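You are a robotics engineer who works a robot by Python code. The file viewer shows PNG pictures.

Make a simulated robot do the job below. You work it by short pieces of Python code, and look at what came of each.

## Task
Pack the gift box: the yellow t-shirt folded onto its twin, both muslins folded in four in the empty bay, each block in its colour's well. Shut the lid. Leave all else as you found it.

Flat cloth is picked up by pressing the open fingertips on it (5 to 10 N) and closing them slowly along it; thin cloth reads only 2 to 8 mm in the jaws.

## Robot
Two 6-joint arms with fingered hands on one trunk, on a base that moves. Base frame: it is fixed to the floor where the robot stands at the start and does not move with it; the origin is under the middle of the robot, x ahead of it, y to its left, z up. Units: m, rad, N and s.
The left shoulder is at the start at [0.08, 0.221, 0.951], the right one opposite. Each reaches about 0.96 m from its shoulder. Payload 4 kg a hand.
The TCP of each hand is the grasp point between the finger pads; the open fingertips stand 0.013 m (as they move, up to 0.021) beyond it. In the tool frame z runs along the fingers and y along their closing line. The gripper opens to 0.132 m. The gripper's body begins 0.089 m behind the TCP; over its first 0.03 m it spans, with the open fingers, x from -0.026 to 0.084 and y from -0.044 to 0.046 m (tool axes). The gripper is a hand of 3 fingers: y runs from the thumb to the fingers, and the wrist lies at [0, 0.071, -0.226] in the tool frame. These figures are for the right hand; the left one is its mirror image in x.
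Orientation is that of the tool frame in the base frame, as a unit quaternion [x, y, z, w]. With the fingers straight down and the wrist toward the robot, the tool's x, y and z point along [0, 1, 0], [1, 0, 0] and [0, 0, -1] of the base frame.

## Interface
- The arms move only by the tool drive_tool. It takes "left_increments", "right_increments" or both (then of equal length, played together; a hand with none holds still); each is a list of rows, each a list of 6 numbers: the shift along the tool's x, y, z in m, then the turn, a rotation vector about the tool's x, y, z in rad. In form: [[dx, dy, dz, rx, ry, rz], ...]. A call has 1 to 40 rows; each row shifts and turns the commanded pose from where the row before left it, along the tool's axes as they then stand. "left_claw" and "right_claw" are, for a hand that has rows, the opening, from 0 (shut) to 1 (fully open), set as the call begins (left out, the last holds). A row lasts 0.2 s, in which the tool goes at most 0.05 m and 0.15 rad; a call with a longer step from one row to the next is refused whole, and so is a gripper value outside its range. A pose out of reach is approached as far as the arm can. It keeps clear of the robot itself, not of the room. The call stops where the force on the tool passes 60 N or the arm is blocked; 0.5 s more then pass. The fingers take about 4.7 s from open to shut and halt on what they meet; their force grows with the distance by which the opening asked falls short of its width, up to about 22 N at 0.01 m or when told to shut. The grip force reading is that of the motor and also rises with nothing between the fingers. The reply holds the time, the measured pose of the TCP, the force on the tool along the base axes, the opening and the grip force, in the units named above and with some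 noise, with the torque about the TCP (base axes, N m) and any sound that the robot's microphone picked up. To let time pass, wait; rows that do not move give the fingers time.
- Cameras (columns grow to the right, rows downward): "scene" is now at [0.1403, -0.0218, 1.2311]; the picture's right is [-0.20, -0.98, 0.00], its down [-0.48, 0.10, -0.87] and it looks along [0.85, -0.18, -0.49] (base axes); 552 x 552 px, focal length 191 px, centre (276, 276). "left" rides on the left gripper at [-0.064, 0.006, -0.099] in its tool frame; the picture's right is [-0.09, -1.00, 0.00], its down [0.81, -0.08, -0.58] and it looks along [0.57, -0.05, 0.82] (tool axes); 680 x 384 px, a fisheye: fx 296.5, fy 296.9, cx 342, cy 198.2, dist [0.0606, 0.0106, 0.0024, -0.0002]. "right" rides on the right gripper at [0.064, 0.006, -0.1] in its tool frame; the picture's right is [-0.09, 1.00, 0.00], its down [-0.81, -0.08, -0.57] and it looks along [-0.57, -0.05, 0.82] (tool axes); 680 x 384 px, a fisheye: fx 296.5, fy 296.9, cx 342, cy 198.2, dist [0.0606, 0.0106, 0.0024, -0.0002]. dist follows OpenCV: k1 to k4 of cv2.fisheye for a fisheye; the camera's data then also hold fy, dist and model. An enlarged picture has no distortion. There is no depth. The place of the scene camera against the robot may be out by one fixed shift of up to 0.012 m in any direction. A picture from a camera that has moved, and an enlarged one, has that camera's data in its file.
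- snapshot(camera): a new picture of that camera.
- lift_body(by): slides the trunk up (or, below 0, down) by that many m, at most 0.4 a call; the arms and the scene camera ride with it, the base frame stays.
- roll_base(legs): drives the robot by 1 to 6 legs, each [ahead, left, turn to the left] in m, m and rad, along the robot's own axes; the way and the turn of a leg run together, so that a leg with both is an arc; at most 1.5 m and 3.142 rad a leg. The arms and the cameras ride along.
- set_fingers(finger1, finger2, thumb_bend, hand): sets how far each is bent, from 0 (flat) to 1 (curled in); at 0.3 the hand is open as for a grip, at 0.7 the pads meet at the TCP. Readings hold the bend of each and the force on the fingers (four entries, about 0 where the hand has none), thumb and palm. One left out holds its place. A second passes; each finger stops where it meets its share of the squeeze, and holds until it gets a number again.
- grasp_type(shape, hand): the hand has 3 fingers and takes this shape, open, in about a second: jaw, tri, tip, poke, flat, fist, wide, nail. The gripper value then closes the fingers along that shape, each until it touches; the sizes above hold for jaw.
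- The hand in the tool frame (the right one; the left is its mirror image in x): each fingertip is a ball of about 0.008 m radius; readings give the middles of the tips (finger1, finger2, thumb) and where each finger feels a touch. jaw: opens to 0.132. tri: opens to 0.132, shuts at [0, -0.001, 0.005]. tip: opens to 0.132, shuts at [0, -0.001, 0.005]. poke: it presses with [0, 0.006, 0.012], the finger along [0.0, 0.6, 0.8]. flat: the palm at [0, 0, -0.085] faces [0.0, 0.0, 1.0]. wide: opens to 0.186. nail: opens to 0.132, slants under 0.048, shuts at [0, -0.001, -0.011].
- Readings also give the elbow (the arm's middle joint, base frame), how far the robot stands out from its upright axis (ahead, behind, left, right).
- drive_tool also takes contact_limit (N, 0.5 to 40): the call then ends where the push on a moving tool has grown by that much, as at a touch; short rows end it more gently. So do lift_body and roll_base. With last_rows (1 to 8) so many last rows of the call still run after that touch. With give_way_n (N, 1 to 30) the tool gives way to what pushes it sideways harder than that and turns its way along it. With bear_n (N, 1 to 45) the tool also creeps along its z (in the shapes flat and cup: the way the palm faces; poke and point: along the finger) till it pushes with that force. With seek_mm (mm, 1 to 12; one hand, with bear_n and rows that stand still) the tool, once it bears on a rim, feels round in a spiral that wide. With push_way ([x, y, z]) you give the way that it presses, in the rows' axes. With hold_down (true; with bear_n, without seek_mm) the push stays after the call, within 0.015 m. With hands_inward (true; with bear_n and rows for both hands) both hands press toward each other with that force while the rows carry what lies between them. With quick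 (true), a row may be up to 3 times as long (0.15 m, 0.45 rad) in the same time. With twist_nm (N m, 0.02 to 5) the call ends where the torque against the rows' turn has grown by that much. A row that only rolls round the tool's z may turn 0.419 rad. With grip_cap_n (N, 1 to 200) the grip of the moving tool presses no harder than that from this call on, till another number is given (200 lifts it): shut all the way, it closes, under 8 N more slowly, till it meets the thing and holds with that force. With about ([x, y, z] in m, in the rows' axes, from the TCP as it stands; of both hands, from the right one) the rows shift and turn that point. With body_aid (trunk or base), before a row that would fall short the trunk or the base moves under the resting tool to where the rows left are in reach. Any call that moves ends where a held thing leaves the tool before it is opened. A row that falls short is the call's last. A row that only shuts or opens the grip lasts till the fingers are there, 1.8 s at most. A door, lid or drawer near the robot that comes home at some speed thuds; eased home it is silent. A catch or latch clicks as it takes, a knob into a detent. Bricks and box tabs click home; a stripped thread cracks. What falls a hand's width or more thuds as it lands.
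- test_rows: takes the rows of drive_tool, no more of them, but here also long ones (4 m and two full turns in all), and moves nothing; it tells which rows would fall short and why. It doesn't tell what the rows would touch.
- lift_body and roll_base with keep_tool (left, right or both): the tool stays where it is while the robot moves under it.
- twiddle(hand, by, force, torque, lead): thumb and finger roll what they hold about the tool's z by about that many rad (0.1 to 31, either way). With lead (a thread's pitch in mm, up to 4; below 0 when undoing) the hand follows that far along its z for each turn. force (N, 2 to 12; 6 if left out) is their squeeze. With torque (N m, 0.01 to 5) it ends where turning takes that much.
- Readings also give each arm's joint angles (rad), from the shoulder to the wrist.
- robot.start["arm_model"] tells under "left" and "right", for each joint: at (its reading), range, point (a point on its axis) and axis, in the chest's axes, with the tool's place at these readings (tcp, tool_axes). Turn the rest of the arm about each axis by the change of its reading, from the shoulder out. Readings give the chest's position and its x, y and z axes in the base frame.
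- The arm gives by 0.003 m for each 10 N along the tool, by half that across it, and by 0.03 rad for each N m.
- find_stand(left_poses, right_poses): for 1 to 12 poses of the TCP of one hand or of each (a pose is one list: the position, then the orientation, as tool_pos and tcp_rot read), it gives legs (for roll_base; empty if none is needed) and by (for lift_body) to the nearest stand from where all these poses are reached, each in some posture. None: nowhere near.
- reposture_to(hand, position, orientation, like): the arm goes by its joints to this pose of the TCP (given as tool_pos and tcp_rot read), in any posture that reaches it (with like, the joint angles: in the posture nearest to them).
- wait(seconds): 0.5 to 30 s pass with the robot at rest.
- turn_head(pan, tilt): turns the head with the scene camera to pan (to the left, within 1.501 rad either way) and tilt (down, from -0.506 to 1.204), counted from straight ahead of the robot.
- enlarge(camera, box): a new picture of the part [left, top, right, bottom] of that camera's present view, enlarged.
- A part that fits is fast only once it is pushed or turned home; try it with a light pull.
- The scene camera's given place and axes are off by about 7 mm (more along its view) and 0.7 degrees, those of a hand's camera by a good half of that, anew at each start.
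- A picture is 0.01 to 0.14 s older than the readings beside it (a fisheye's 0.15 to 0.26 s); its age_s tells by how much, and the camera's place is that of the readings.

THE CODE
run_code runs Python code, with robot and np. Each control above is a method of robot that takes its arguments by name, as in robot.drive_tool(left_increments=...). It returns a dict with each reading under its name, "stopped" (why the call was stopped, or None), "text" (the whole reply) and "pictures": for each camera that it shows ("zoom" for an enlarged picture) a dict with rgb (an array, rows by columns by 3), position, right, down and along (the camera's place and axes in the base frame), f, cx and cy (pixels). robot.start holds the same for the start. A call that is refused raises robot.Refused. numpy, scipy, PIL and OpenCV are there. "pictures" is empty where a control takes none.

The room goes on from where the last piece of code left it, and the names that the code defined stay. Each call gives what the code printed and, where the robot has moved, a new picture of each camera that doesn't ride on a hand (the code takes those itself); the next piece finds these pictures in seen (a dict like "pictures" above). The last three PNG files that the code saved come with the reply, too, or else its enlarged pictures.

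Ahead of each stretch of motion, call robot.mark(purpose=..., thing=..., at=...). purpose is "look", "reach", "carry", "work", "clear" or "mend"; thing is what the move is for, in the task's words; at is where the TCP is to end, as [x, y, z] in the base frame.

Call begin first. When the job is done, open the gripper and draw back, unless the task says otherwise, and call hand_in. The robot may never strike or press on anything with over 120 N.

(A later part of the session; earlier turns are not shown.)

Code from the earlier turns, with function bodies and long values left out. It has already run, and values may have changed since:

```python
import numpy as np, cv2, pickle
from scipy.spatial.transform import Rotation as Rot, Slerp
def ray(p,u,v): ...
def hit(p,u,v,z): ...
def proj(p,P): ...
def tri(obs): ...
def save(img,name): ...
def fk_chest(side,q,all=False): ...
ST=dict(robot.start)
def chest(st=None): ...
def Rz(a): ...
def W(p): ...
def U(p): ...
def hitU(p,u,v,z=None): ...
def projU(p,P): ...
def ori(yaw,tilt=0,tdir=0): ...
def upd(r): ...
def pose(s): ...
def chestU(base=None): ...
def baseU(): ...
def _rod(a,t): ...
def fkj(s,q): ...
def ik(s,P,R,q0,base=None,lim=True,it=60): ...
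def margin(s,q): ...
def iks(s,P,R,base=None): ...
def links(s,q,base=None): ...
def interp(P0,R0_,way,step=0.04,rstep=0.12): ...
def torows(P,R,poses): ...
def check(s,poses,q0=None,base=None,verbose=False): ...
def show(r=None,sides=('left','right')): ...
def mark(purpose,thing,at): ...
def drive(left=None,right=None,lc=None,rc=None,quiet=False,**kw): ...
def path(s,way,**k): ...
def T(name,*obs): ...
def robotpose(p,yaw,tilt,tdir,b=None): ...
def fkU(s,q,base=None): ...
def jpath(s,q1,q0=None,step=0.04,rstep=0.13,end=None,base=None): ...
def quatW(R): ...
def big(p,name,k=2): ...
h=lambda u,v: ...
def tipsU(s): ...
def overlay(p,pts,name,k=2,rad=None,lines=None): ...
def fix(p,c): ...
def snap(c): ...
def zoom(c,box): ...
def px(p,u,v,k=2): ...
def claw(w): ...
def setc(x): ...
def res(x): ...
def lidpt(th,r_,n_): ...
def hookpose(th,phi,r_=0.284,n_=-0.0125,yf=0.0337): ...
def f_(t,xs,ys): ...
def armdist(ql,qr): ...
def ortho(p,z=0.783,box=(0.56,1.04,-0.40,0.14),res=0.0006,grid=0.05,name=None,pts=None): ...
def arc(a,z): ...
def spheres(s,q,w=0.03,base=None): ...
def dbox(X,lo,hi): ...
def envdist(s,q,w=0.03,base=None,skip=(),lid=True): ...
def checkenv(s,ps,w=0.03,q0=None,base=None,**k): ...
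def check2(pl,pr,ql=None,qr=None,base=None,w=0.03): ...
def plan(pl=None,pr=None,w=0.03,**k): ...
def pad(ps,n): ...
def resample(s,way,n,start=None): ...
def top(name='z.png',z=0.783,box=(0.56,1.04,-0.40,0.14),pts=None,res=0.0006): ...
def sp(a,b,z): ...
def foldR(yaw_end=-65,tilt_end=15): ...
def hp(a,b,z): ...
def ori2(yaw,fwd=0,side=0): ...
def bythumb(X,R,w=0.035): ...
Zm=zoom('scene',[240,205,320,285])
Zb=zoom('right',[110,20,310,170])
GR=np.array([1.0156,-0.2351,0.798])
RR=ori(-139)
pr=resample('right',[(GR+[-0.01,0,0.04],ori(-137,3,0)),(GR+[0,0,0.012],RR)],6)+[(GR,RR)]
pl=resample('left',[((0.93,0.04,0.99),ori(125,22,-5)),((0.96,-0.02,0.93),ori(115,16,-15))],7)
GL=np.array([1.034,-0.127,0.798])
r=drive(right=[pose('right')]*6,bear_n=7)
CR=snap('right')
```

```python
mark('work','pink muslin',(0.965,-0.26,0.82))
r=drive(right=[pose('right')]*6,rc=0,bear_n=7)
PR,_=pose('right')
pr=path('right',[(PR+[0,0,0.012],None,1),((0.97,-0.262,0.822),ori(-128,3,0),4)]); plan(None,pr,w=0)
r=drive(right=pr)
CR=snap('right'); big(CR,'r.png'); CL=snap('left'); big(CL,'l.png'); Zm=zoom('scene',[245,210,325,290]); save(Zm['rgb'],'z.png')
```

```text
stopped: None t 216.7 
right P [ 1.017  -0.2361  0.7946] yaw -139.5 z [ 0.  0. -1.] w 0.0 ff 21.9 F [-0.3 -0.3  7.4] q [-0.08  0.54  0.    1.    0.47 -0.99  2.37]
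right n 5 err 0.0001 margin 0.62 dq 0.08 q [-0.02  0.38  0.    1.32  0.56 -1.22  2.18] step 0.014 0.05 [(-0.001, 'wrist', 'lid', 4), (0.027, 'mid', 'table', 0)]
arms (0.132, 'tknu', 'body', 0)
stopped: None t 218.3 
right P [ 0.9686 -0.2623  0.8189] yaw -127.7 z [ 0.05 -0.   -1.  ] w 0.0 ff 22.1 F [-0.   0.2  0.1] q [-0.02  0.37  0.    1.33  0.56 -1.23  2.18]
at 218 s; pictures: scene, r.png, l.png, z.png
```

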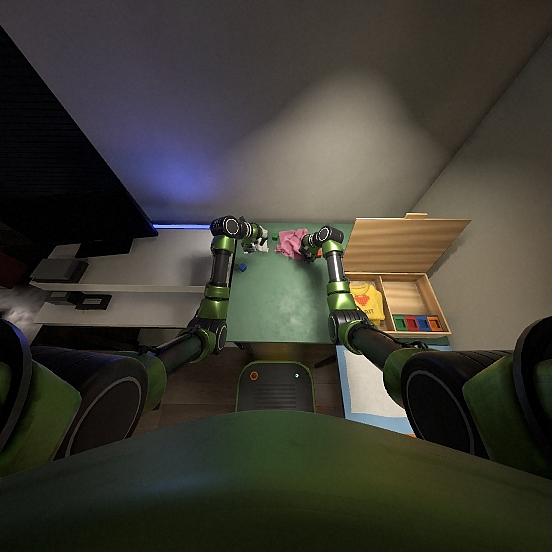

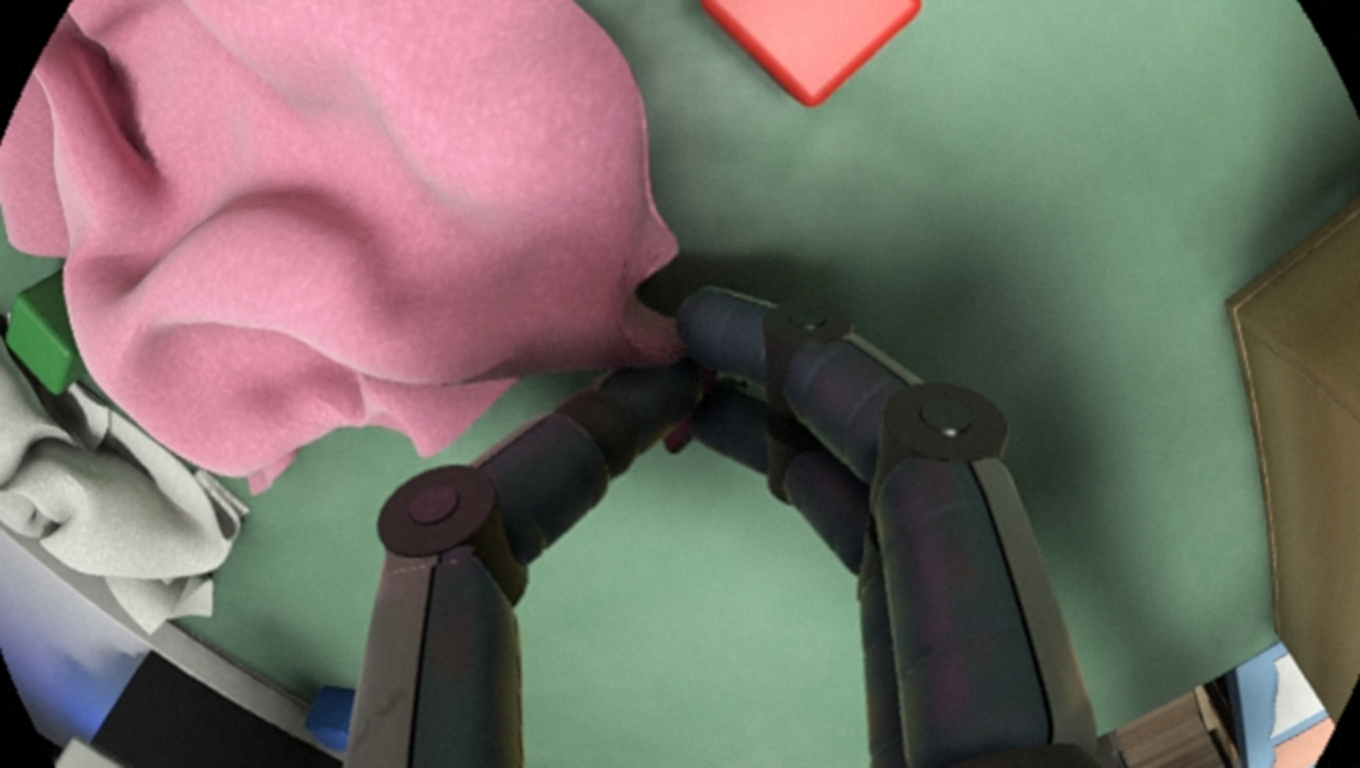

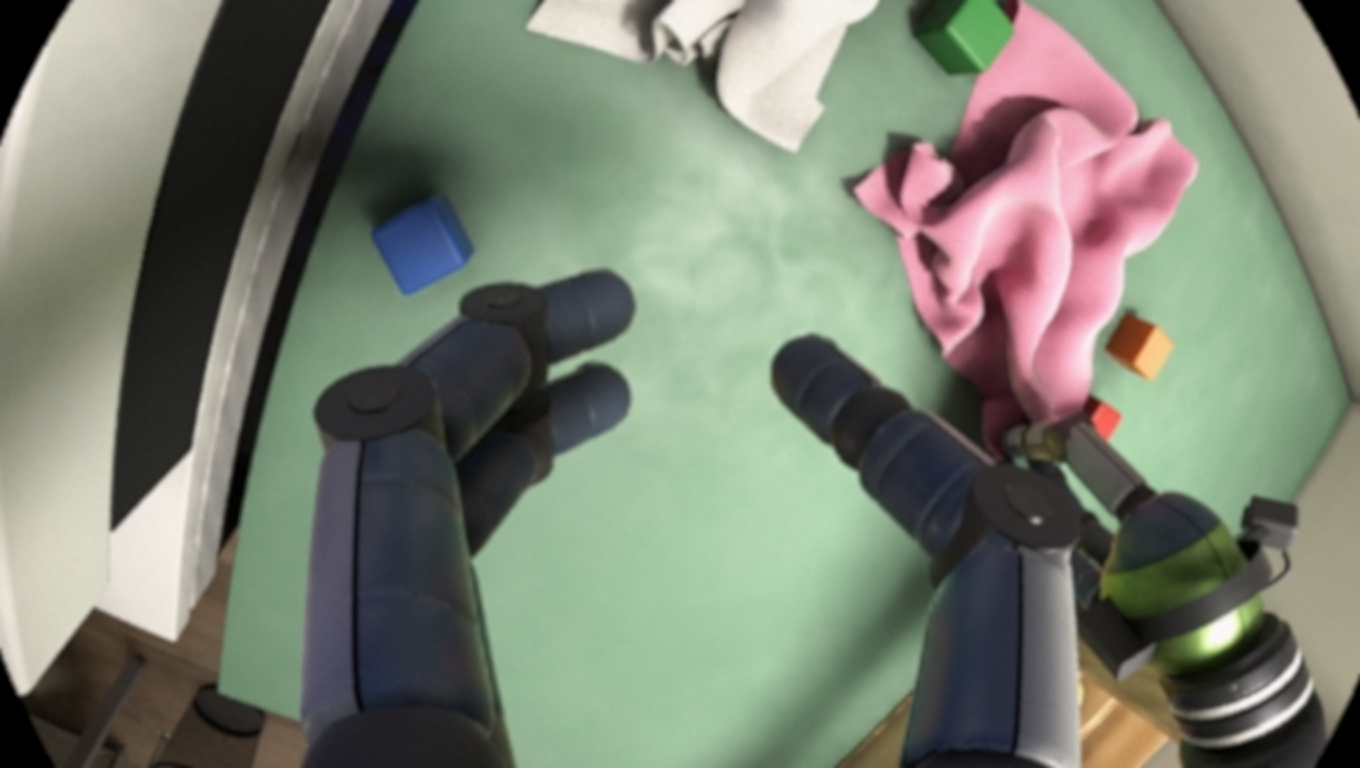

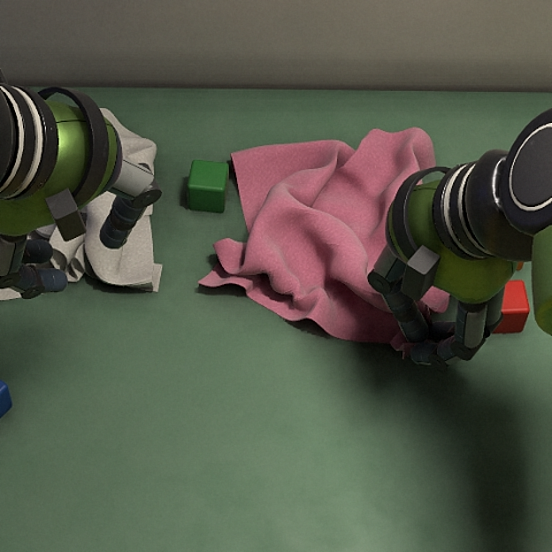

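```python
lib6=r'''
def go(pl=None,pr=None,w=0.03,clear=0.008,arms=0.008,skip=(),lid=True,**kw):
    """checks reach and clearance on the model, then drives"""
    ok=True
    for s,ps in(('left',pl),('right',pr)):
        if ps:
            c=check(s,ps); e=checkenv(s,ps,w,skip=skip,lid=lid)
            print(s,'n',len(ps),'err',c['err'],'margin',c['margin'],'dq',c['dq'],e)
            if c['err']>0.002 or e[0][0]<clear: ok=False
    a=check2(pl,pr,w=w); print('arms',a)
    if a[0]<arms or not ok: raise RuntimeError('not moved: reach or clearance')
    return drive(left=pl,right=pr,**kw)
def ori2(yaw,fwd=0,side=0):
    return Rot.from_rotvec([np.radians(side),0,0]).as_matrix()@ori(yaw,fwd,0)
'''
exec(lib6); open('lib.py','a').write(lib6)
T('P left',(Zm,198,283),px(CL,853,191),px(CR,253,494)); T('loop',(Zm,214,244),px(CL,918,144)); T('near edge',(Zm,248,285),px(CL,905,238))
Zb=zoom('left',[410,50,510,150]); _=ortho(CL,z=0.785,box=(0.92,1.22,-0.36,0.10),res=0.0004,name='l0.png'); save(Zb['rgb'],'z.png')
```

```text
P left [ 1.0324 -0.0963  0.7922] [0.0006 0.0013 0.0013]
loop [ 1.0679 -0.1095  0.7968] [0.001 0.001]
near edge [ 1.0306 -0.1344  0.7912] [0.0014 0.0014]
at 218 s; pictures: l0.png, z.png
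```

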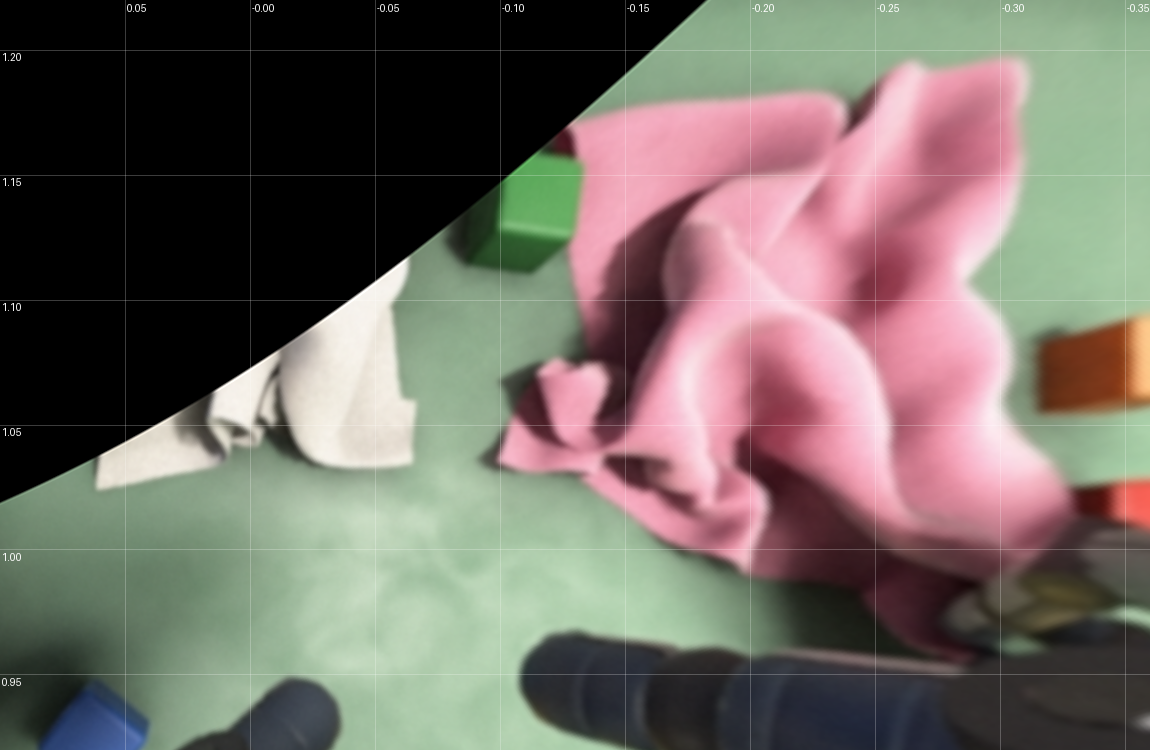

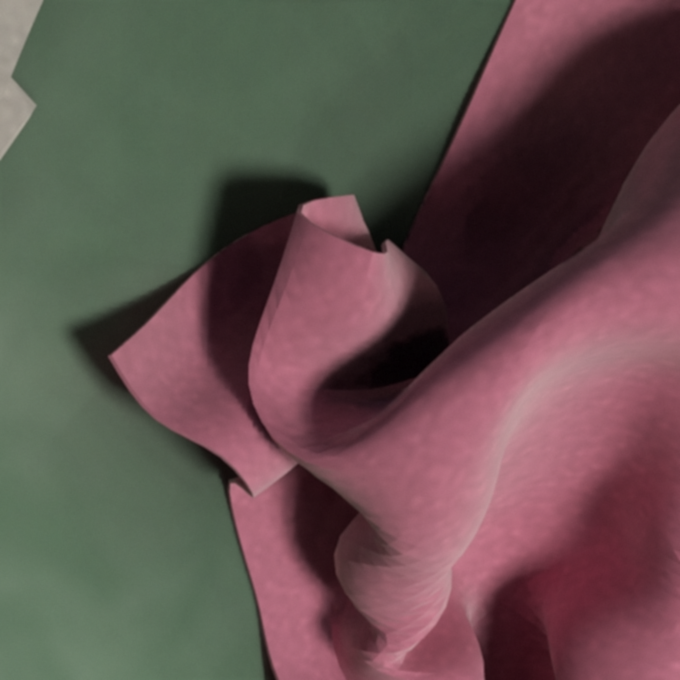

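```python
GL=np.array([1.036,-0.103,0.799]); RL=ori2(95,7,-1)
pl=resample('left',[(GL+[-0.012,0.004,0.05],ori2(97,10,-1)),(GL+[0,0,0.014],RL)],7)+[(GL,RL)]
mark('reach','pink muslin',GL)
r=go(pl,None,w=0.02,lc=claw(0.02))
r=drive(left=[pose('left')]*6,bear_n=6); print(tipsU('left'))
CL=snap('left'); big(CL,'l.png')
```

```text
left n 8 err 0.0002 margin 0.41 dq 0.27 [(0.017, 'mid', 'table', 7), (0.099, 'knu', 'shelf', 0)]
arms (0.055, 'tknu', 'tknu', 6)
stopped: None t 221.1 
left P [ 1.0364 -0.1022  0.7987] yaw 95.1 z [ 0.13 -0.02 -0.99] w 0.0206 ff 0.2 F [1.3 1.3 0.8] q [-0.23  0.81  0.    0.52  0.75 -1.09  1.56]
stopped: None t 222.8 
left P [ 1.0382 -0.1017  0.7966] yaw 95.1 z [ 0.12 -0.01 -0.99] w 0.0197 ff 0.1 F [-0.3  1.7  7.6] q [-0.23  0.85  0.    0.44  0.76 -1.06  1.53]
[[ 1.0487 -0.0828  0.7928]
 [ 1.0256 -0.0865  0.79  ]
 [ 1.04   -0.1207  0.7931]]
at 223 s; pictures: scene, l.png
```

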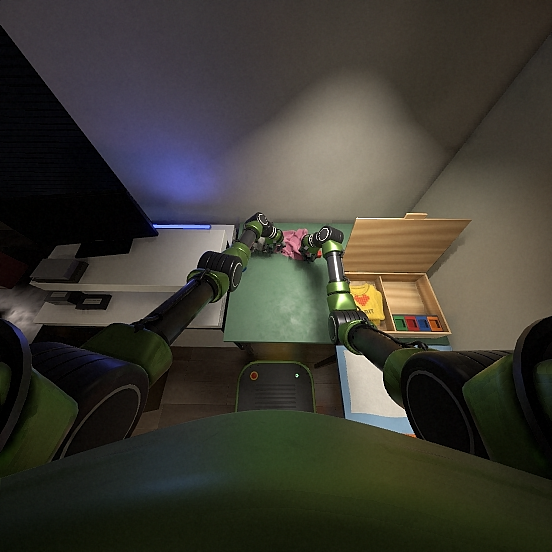

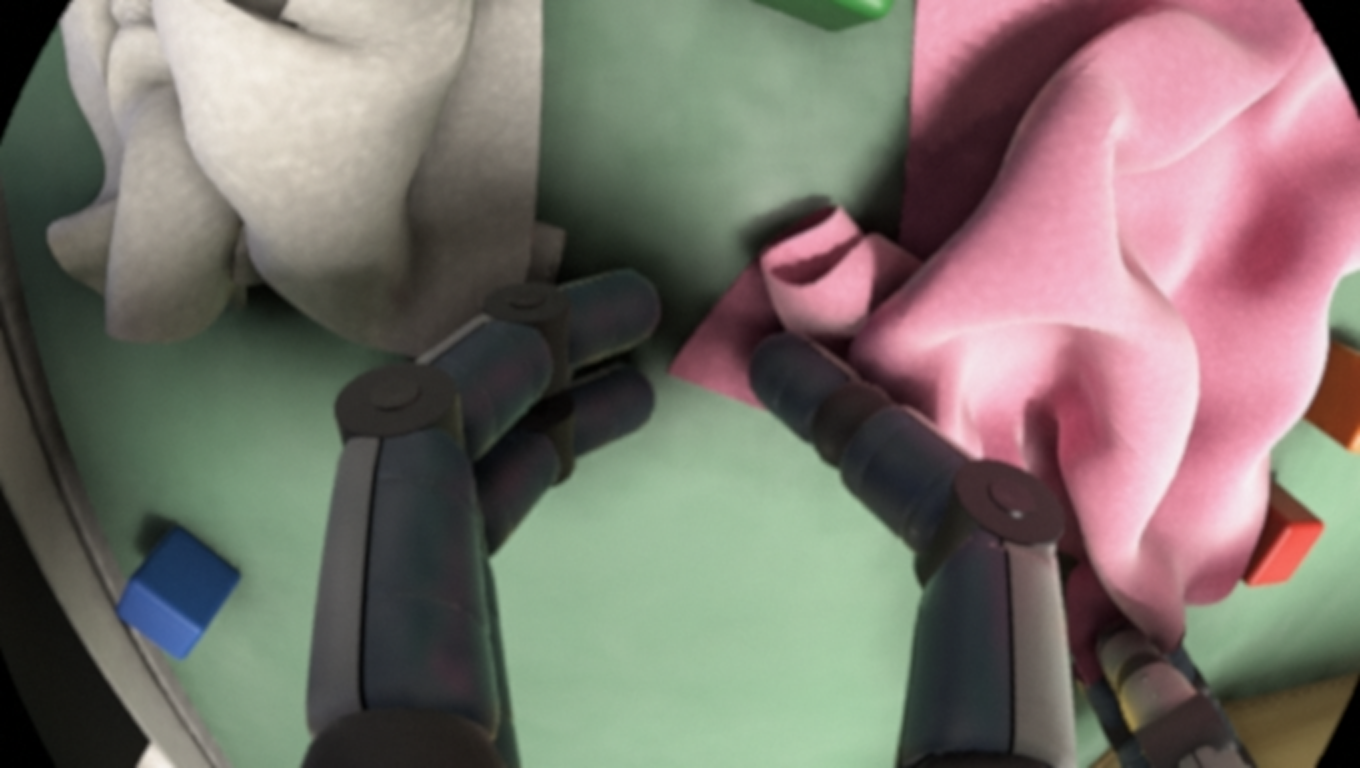

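```python
mark('work','pink muslin',(1.02,-0.07,0.83))
PL,RL_=pose('left')
r=drive(left=pad(path('left',[(PL+[0,-0.006,0],None,4)]),6),lc=0,bear_n=6); print(ST['left_fingertips'])
PL,RL_=pose('left')
r=drive(left=path('left',[(PL+[0,0,0.014],None,1),(PL+[-0.02,0.01,0.04],None,2)]))
CL=snap('left'); big(CL,'l.png')
```

```text
stopped: None t 224.6 
left P [ 1.0388 -0.1071  0.7952] yaw 95.1 z [ 0.12 -0.01 -0.99] w 0.0 ff 21.7 F [1.3 1.9 3.9] q [-0.24  0.87  0.    0.4   0.77 -1.04  1.52]
[[-0.0118, 0.0018, 0.0048], [0.0115, 0.0021, 0.0048], [0.0005, -0.0006, 0.0026]]
stopped: None t 225.8 
left P [ 1.0163 -0.0979  0.8345] yaw 95.1 z [ 0.12 -0.02 -0.99] w 0.0 ff 2.7 F [0.9 0.7 0.2] q [-0.23  0.66  0.    0.91  0.68 -1.27  1.73]
at 226 s; pictures: scene, l.png
```

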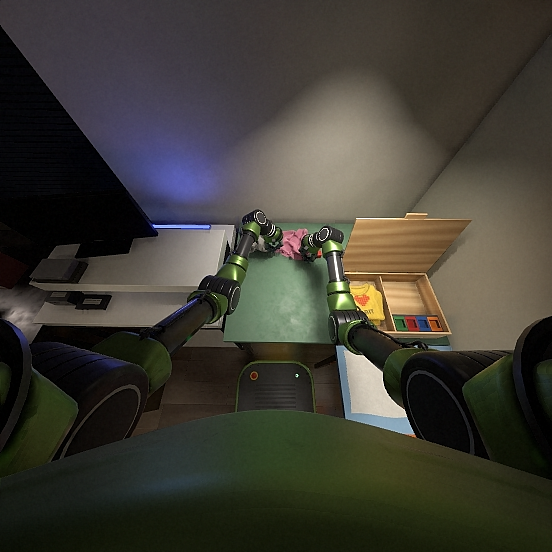

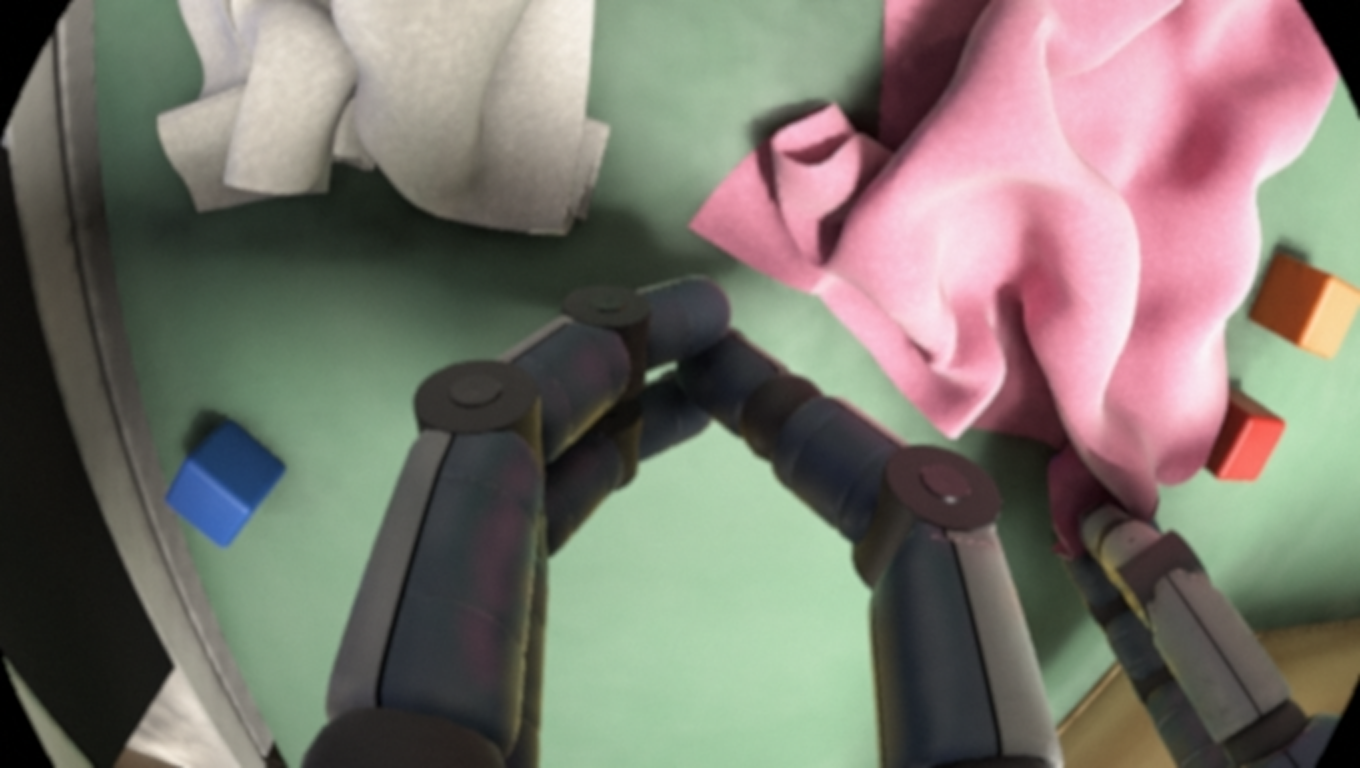

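```python
Zm=zoom('scene',[245,210,325,290]); CR=snap('right')
_=ortho(CL,z=0.785,box=(0.97,1.13,-0.22,-0.02),res=0.0002,grid=0.02,name='l0.png'); save(Zm['rgb'],'z.png'); big(CR,'r.png')
```

```text
at 226 s; pictures: l0.png, z.png, r.png
```

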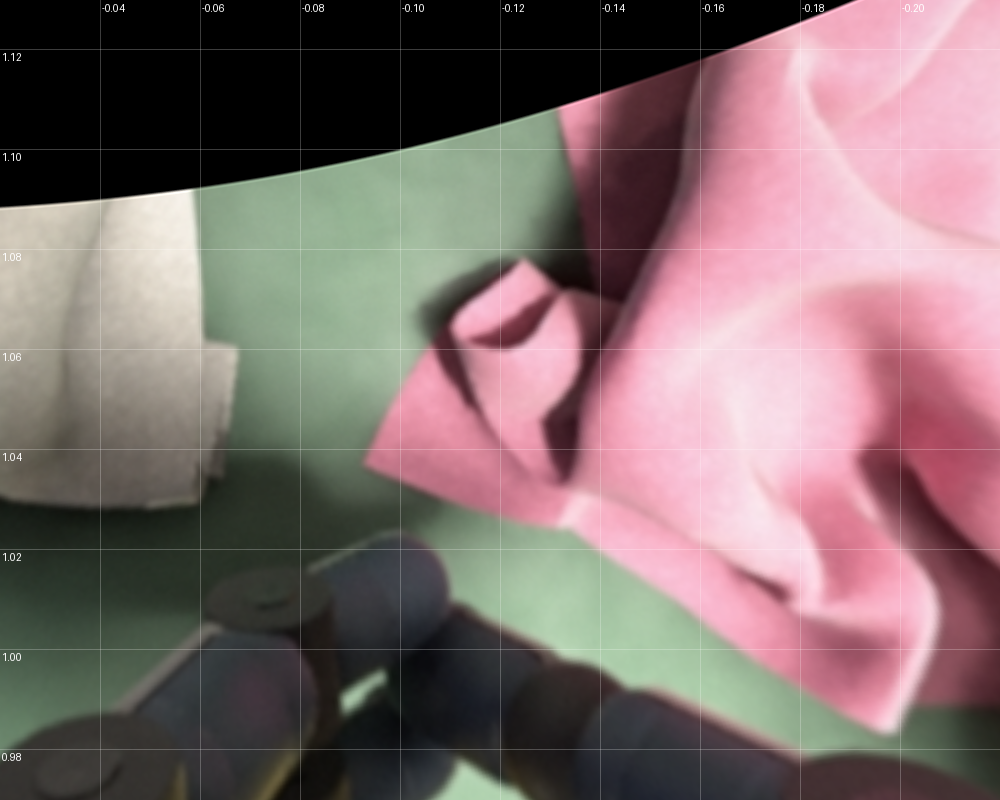

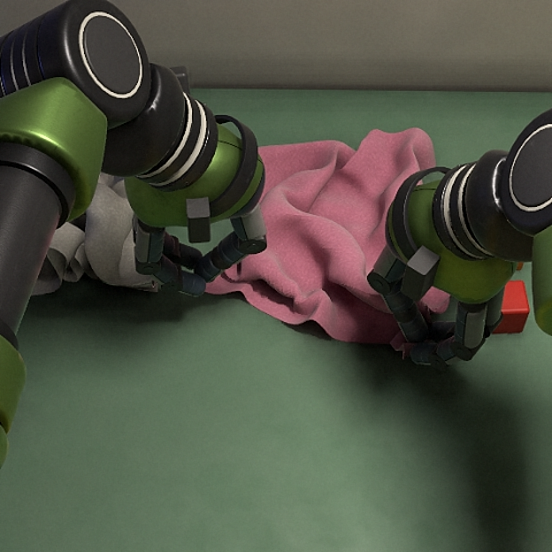

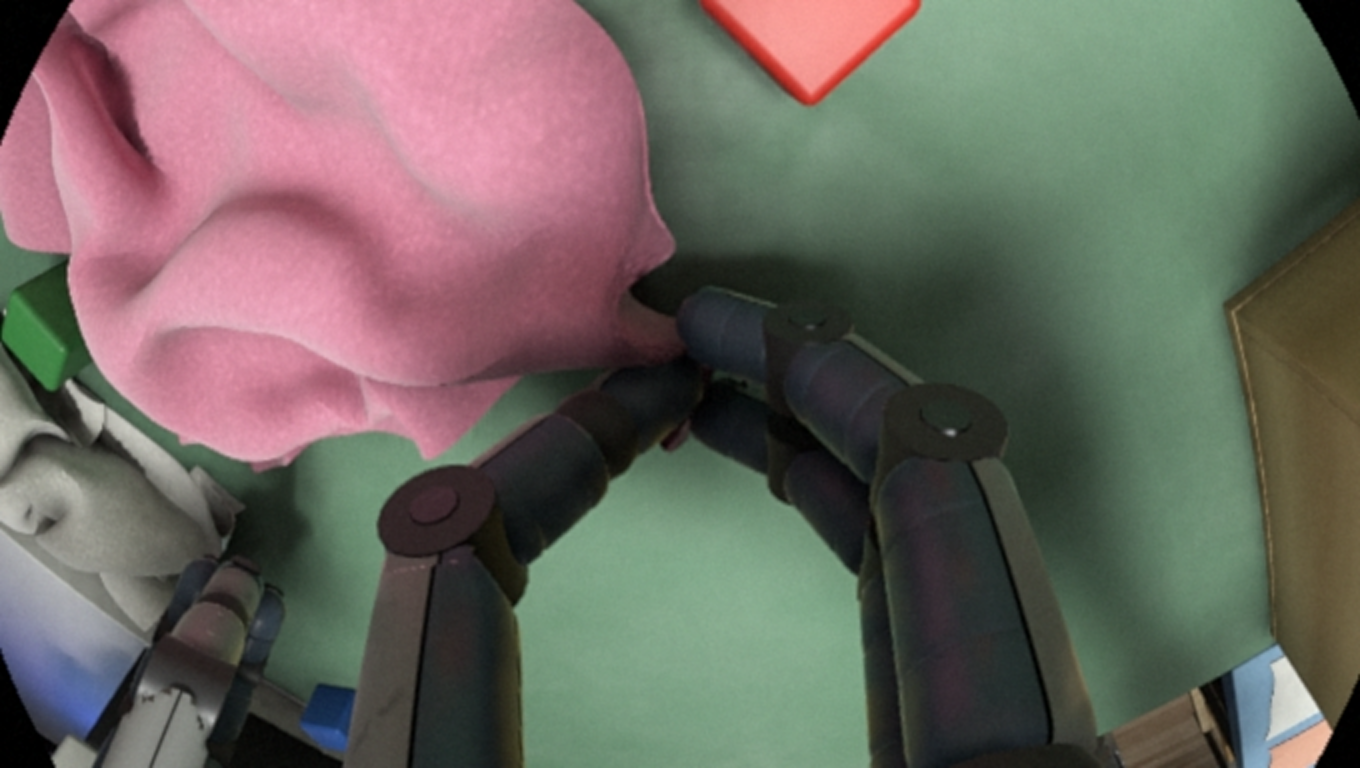

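```python
mark('mend','pink muslin',(0.995,-0.065,0.797))
Rd=ori2(100,5,3); A=np.array([1.039,-0.107,0])
r=go(path('left',[(A+[-0.003,0.002,0.815],Rd,2),(A+[0,0,0.7975],Rd,2)]),None,w=0.0)
r=drive(left=[pose('left')]*3,bear_n=4)
PL,RL_=pose('left')
r=drive(left=path('left',[((0.995,-0.062,PL[2]),ori2(100,1,1),7)]),bear_n=4)
PL,RL_=pose('left')
r=drive(left=path('left',[(PL+[0,0,0.012],None,1),(PL+[0.004,-0.004,0.035],ori(95),3)]),lc=claw(0.026))
CL=snap('left'); big(CL,'l.png'); _=ortho(CL,z=0.783,box=(0.94,1.10,-0.18,0.02),res=0.0002,grid=0.02,name='l0.png')
```

```text
left n 4 err 0.0009 margin 0.18 dq 0.23 [(0.018, 'tmid', 'table', 3)]
arms (0.065, 'tknu', 'tknu', 0)
stopped: None t 227.4 
left P [ 1.0402 -0.1068  0.7976] yaw 99.7 z [ 0.09  0.05 -0.99] w 0.0 ff 21.7 F [0.9 0.6 1.5] q [-0.26  1.03  0.    0.09  0.75 -0.88  1.53]
stopped: None t 228.7 
left P [ 1.0399 -0.1067  0.7957] yaw 99.8 z [ 0.09  0.05 -0.99] w 0.0 ff 17.9 F [0.8 1.1 2.9] q [-0.26  0.99  0.    0.17  0.73 -0.92  1.57]
stopped: None t 229.5 
left P [ 1.0347 -0.1004  0.7948] yaw 99.7 z [ 0.08  0.05 -1.  ] w 0.0 ff 21.6 F [0.5 0.6 2.4] q [-0.25  1.05  0.    0.03  0.77 -0.87  1.5 ]
stopped: None t 230.8 
left P [ 1.0355 -0.1002  0.7969] yaw 99.7 z [ 0.08  0.05 -1.  ] w 0.0279 ff 0.0 F [0.2 1.2 0.3] q [-0.25  1.06  0.    0.02  0.78 -0.87  1.5 ]
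at 231 s; pictures: scene, l.png, l0.png
```

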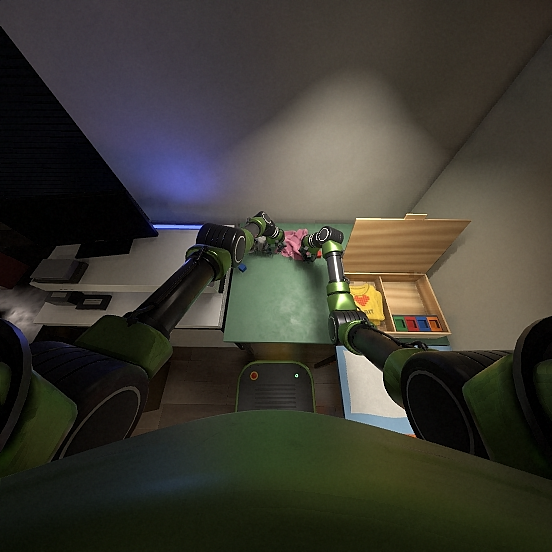

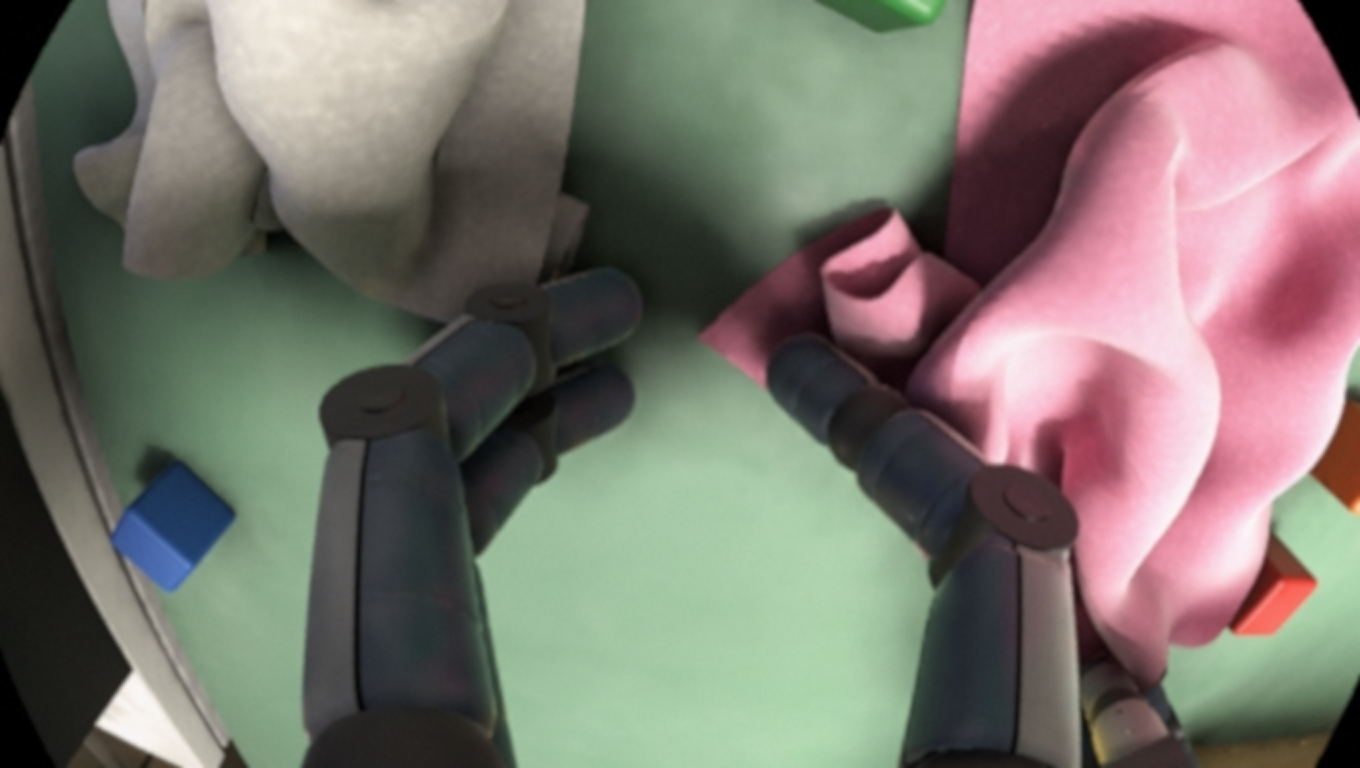

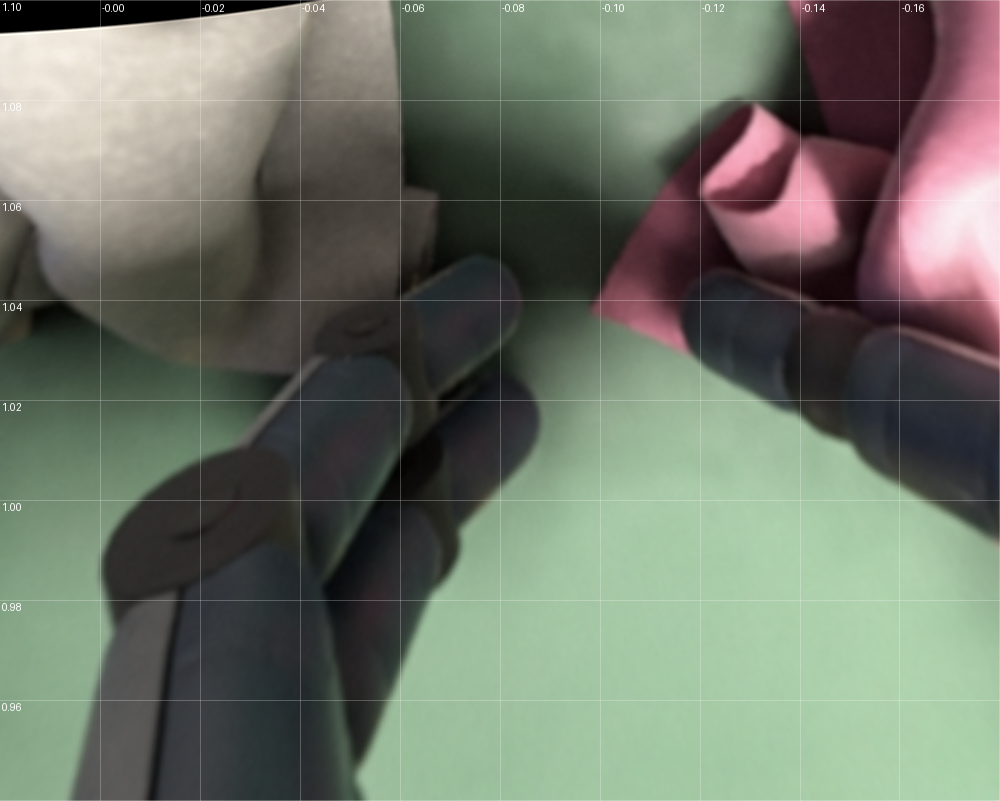

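```python
print(r['text'][:300]); 
PL,RL_=pose('left')
ps=path('left',[(PL+[0,0,0.02],None,2)])
print(robot.test_rows(left_increments=torows(PL,RL_,ps))['text'])
q0=np.array(ST['left_joint angles'])
Pt_=PL+[-0.005,0,0.03]; Rt_=ori2(100,8,4)
q1,e=ik('left',Pt_,Rt_,[-0.25,0.7,0,0.8,0.7,-1.2,1.7]); print(q1,e)
for k in np.linspace(0,1,9): print((fkU('left',q0+(q1-q0)*k)[0]-fkU('left',q0)[0]).round(4))
```

```text
time_s: 230.8
left_tool_pos: [0.9838, 0.3382, 0.7969]
left_tcp_rot: [-0.293, 0.955, 0.031, 0.035]
left_wrist_force: [-0.3, 1.2, 0.3]
left_ft_torque: [-0.18, -0.06, -0.06]
left_width: 0.0279
left_finger_force: 0.0
left_shape: jaw
left_bend: [0.62, 0.62, 0.61]
left_finger forces: [0.0, 0.1, 0.0, 0.0, 
left hand would fall short: row 1, 2 (row 1: joint 3 at its end (1 is at the shoulder); short by 0.009 m and 0.0 rad; another posture of the arm reaches the last pose; with body_aid the robot looks for a place from which the rows are in reach)
left fingertips at the last pose, as now bent (base frame): [[0.98, 0.363, 0.815], [0.961, 0.349, 0.813], [0.996, 0.319, 0.813]]
[-0.2663  0.7147  0.      0.7868  0.5875 -1.146   1.7951] 3.367352500538917e-05
[0. 0. 0.]
[ 0.0043 -0.0027  0.001 ]
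[ 0.0072 -0.0047  0.0028]
[ 0.0087 -0.0059  0.0052]
[ 0.0089 -0.0063  0.0084]
[ 0.0077 -0.0059  0.0122]
[ 0.0051 -0.0048  0.0167]
[ 0.0013 -0.0029  0.0219]
[-0.0039 -0.0004  0.0277]
at 231 s; pictures: scene
```

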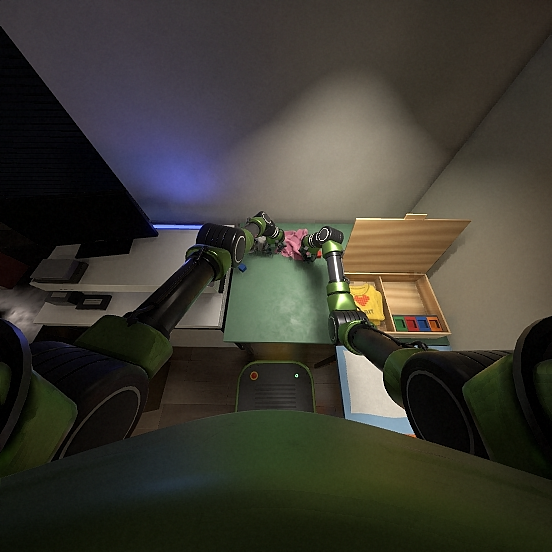

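```python
mark('mend','pink muslin',Pt_)
r=upd(robot.reposture_to(hand='left',position=[float(x) for x in W(Pt_)],orientation=quatW(Rt_),like=[float(x) for x in q1])); show(r,['left'])
b=baseU(); bb=(b[0],b[1],b[2],b[3]-0.06)
q,e=ik('right',*pose('right'),ST['right_joint angles'],bb); print(envdist('right',np.array(ST['right_joint angles']),0),envdist('right',q,0,bb))
CL=snap('left'); big(CL,'l.png')
```

```text
stopped: None t 233.3 
left P [ 1.0303 -0.1005  0.8273] yaw 99.8 z [ 0.14  0.07 -0.99] w 0.0263 ff 0.1 F [0.8 1.4 0. ] q [-0.27  0.7   0.    0.81  0.59 -1.16  1.8 ]
(-0.002, 'wrist', 'lid') (-0.003, 'wrist', 'lid')
at 233 s; pictures: scene, l.png
```

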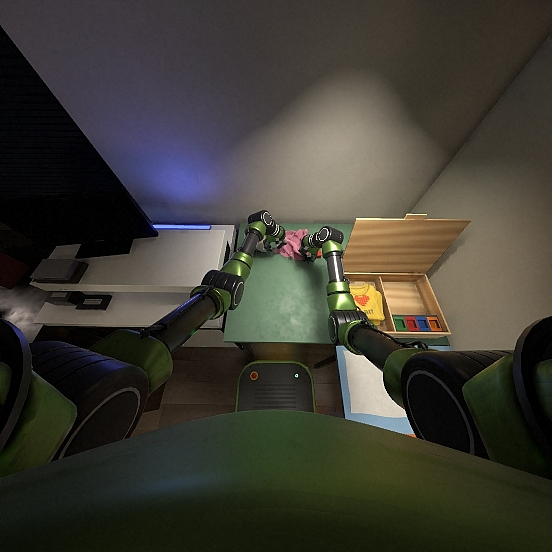

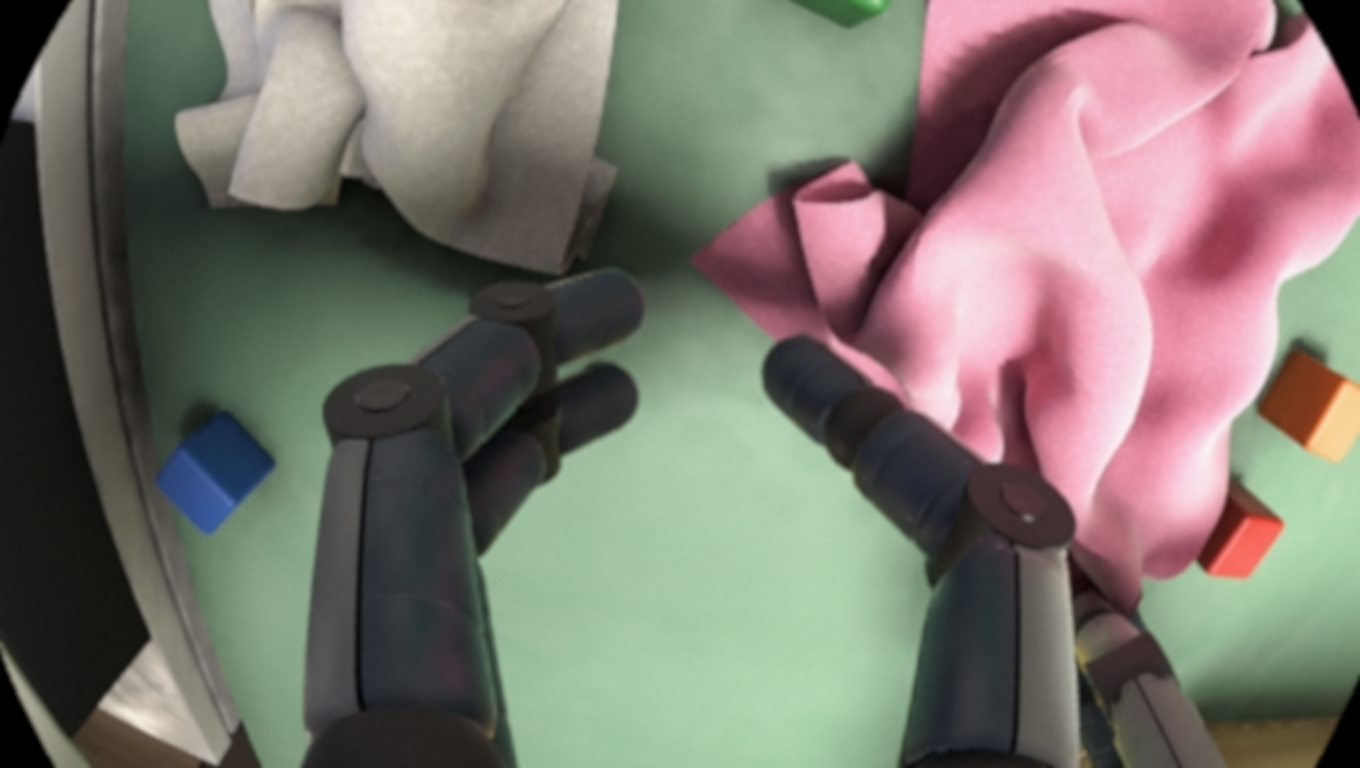

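```python
PR,RR_=pose('right')
r=drive(right=path('right',[(PR+[-0.008,0.018,0],ori(-130,3,0),2)]))
r=upd(robot.lift_body(by=-0.06,keep_tool='both')); show(r); print(baseU())
CL=snap('left'); _=ortho(CL,z=0.783,box=(0.97,1.13,-0.22,-0.02),res=0.0002,grid=0.02,name='l0.png')
```

```text
stopped: None t 234.2 
right P [ 0.9612 -0.2449  0.8185] yaw -130.1 z [ 0.06 -0.01 -1.  ] w 0.0 ff 22.1 F [ 0.1 -0.6  0.6] q [-0.06  0.34  0.    1.37  0.52 -1.18  2.25]
stopped: None t 236.0 
left P [ 1.0307 -0.0998  0.8272] yaw 99.8 z [ 0.14  0.07 -0.99] w 0.0263 ff 0.1 F [0.7 0.  0.5] q [-0.26  0.69  0.    1.01  0.55 -1.32  1.91]
right P [ 0.961  -0.2444  0.819 ] yaw -130.2 z [ 0.06 -0.01 -1.  ] w 0.0 ff 22.3 F [-0.3 -0.5  0.1] q [-0.06  0.36  0.    1.52  0.49 -1.33  2.34]
(np.float64(0.31841242780413026), np.float64(-0.11082172990835129), np.float64(0.43001095500736375), np.float64(1.3128))
at 236 s; pictures: scene, l0.png
```

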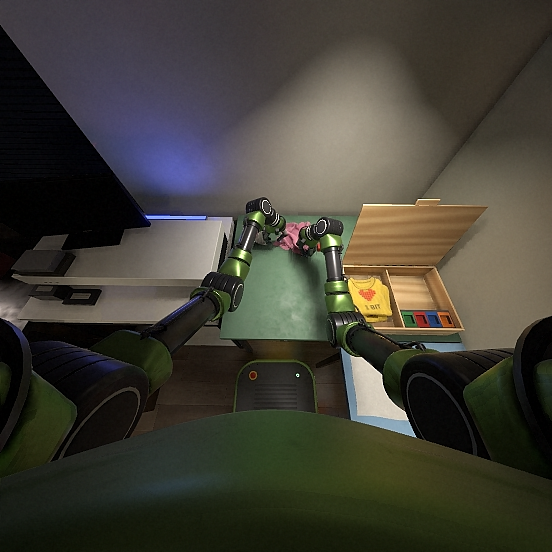

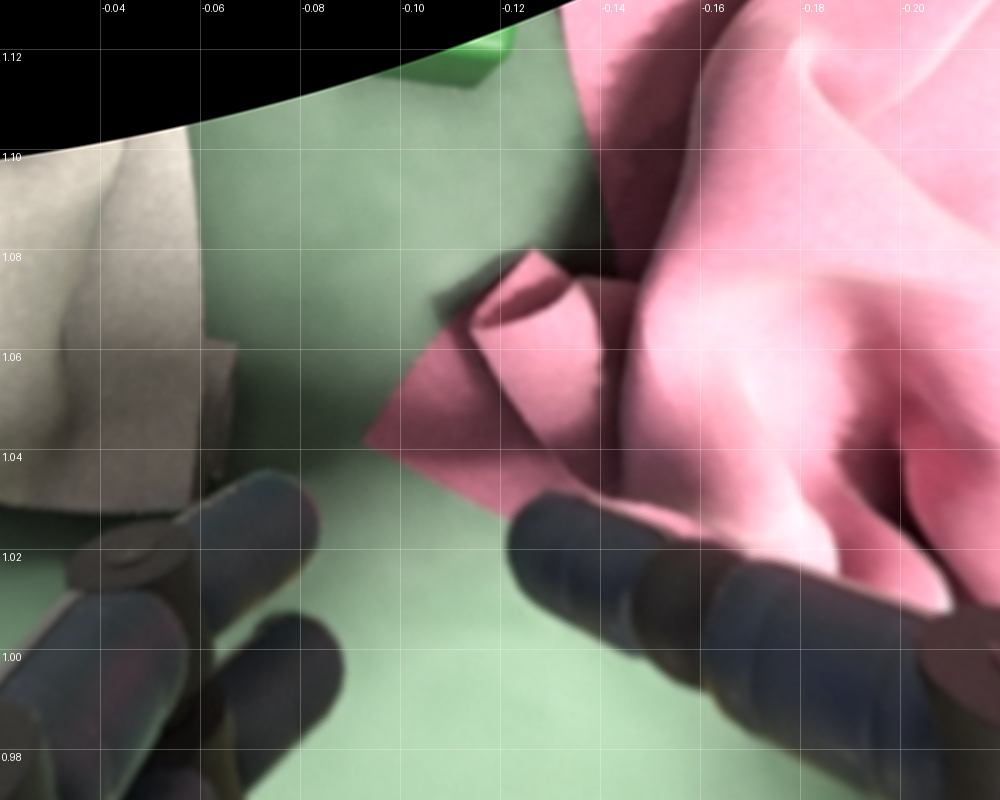

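```python
def bythumb(X,R,w=0.035): return (np.array(X)-R@np.array([0,-(w/2+0.0085),0.004]),R)
Rd=ori(128,5,128)
mark('mend','pink muslin',(0.985,-0.07,0.8))
r=go(path('left',[bythumb((1.040,-0.113,0.812),Rd,0.026)+(4,),bythumb((1.042,-0.114,0.7925),Rd,0.026)+(2,)]),None,w=0.026)
r=drive(left=[pose('left')]*4,bear_n=4); print(tipsU('left'))
PL,RL_=pose('left')
r=drive(left=path('left',[(PL+[-0.046,0.03,0],None,6)]),bear_n=4)
PL,RL_=pose('left')
r=drive(left=path('left',[(PL+[0,0,0.012],None,1),(PL+[0.004,-0.008,0.032],ori(105,2,128),3)]))
CL=snap('left'); big(CL,'l.png'); _=ortho(CL,z=0.782,box=(0.94,1.10,-0.20,0.0),res=0.0002,grid=0.02,name='l0.png')
```

```text
left n 6 err 0.0 margin 0.56 dq 0.14 [(0.016, 'tmid', 'table', 5)]
arms (0.047, 'tknu', 'tknu', 0)
stopped: None t 237.7 
left P [ 1.0291 -0.0976  0.7982] yaw 128.1 z [-0.05  0.07 -1.  ] w 0.0263 ff 0.0 F [0.6 1.1 1.3] q [-0.28  0.74  0.    0.84  0.39 -1.1   2.42]
stopped: None t 238.7 
left P [ 1.0288 -0.0976  0.7968] yaw 128.0 z [-0.05  0.07 -1.  ] w 0.026 ff 0.1 F [1.2 1.1 2.3] q [-0.28  0.74  0.    0.84  0.39 -1.1   2.42]
[[ 1.0245 -0.074   0.7935]
 [ 1.0063 -0.0879  0.7937]
 [ 1.0419 -0.1145  0.7908]]
stopped: None t 240.5 
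left P [ 0.9825 -0.0677  0.7974] yaw 128.0 z [-0.05  0.07 -1.  ] w 0.0244 ff 0.0 F [ 0.9 -0.4  2.6] q [-0.25  0.55  0.    1.18  0.38 -1.24  2.44]
stopped: None t 241.8 
left P [ 0.9861 -0.0762  0.8284] yaw 105.3 z [-0.03  0.03 -1.  ] w 0.0269 ff 0.0 F [0.4 0.8 0. ] q [-0.22  0.62  0.    1.15  0.59 -1.45  2.08]
at 242 s; pictures: scene, l.png, l0.png
```

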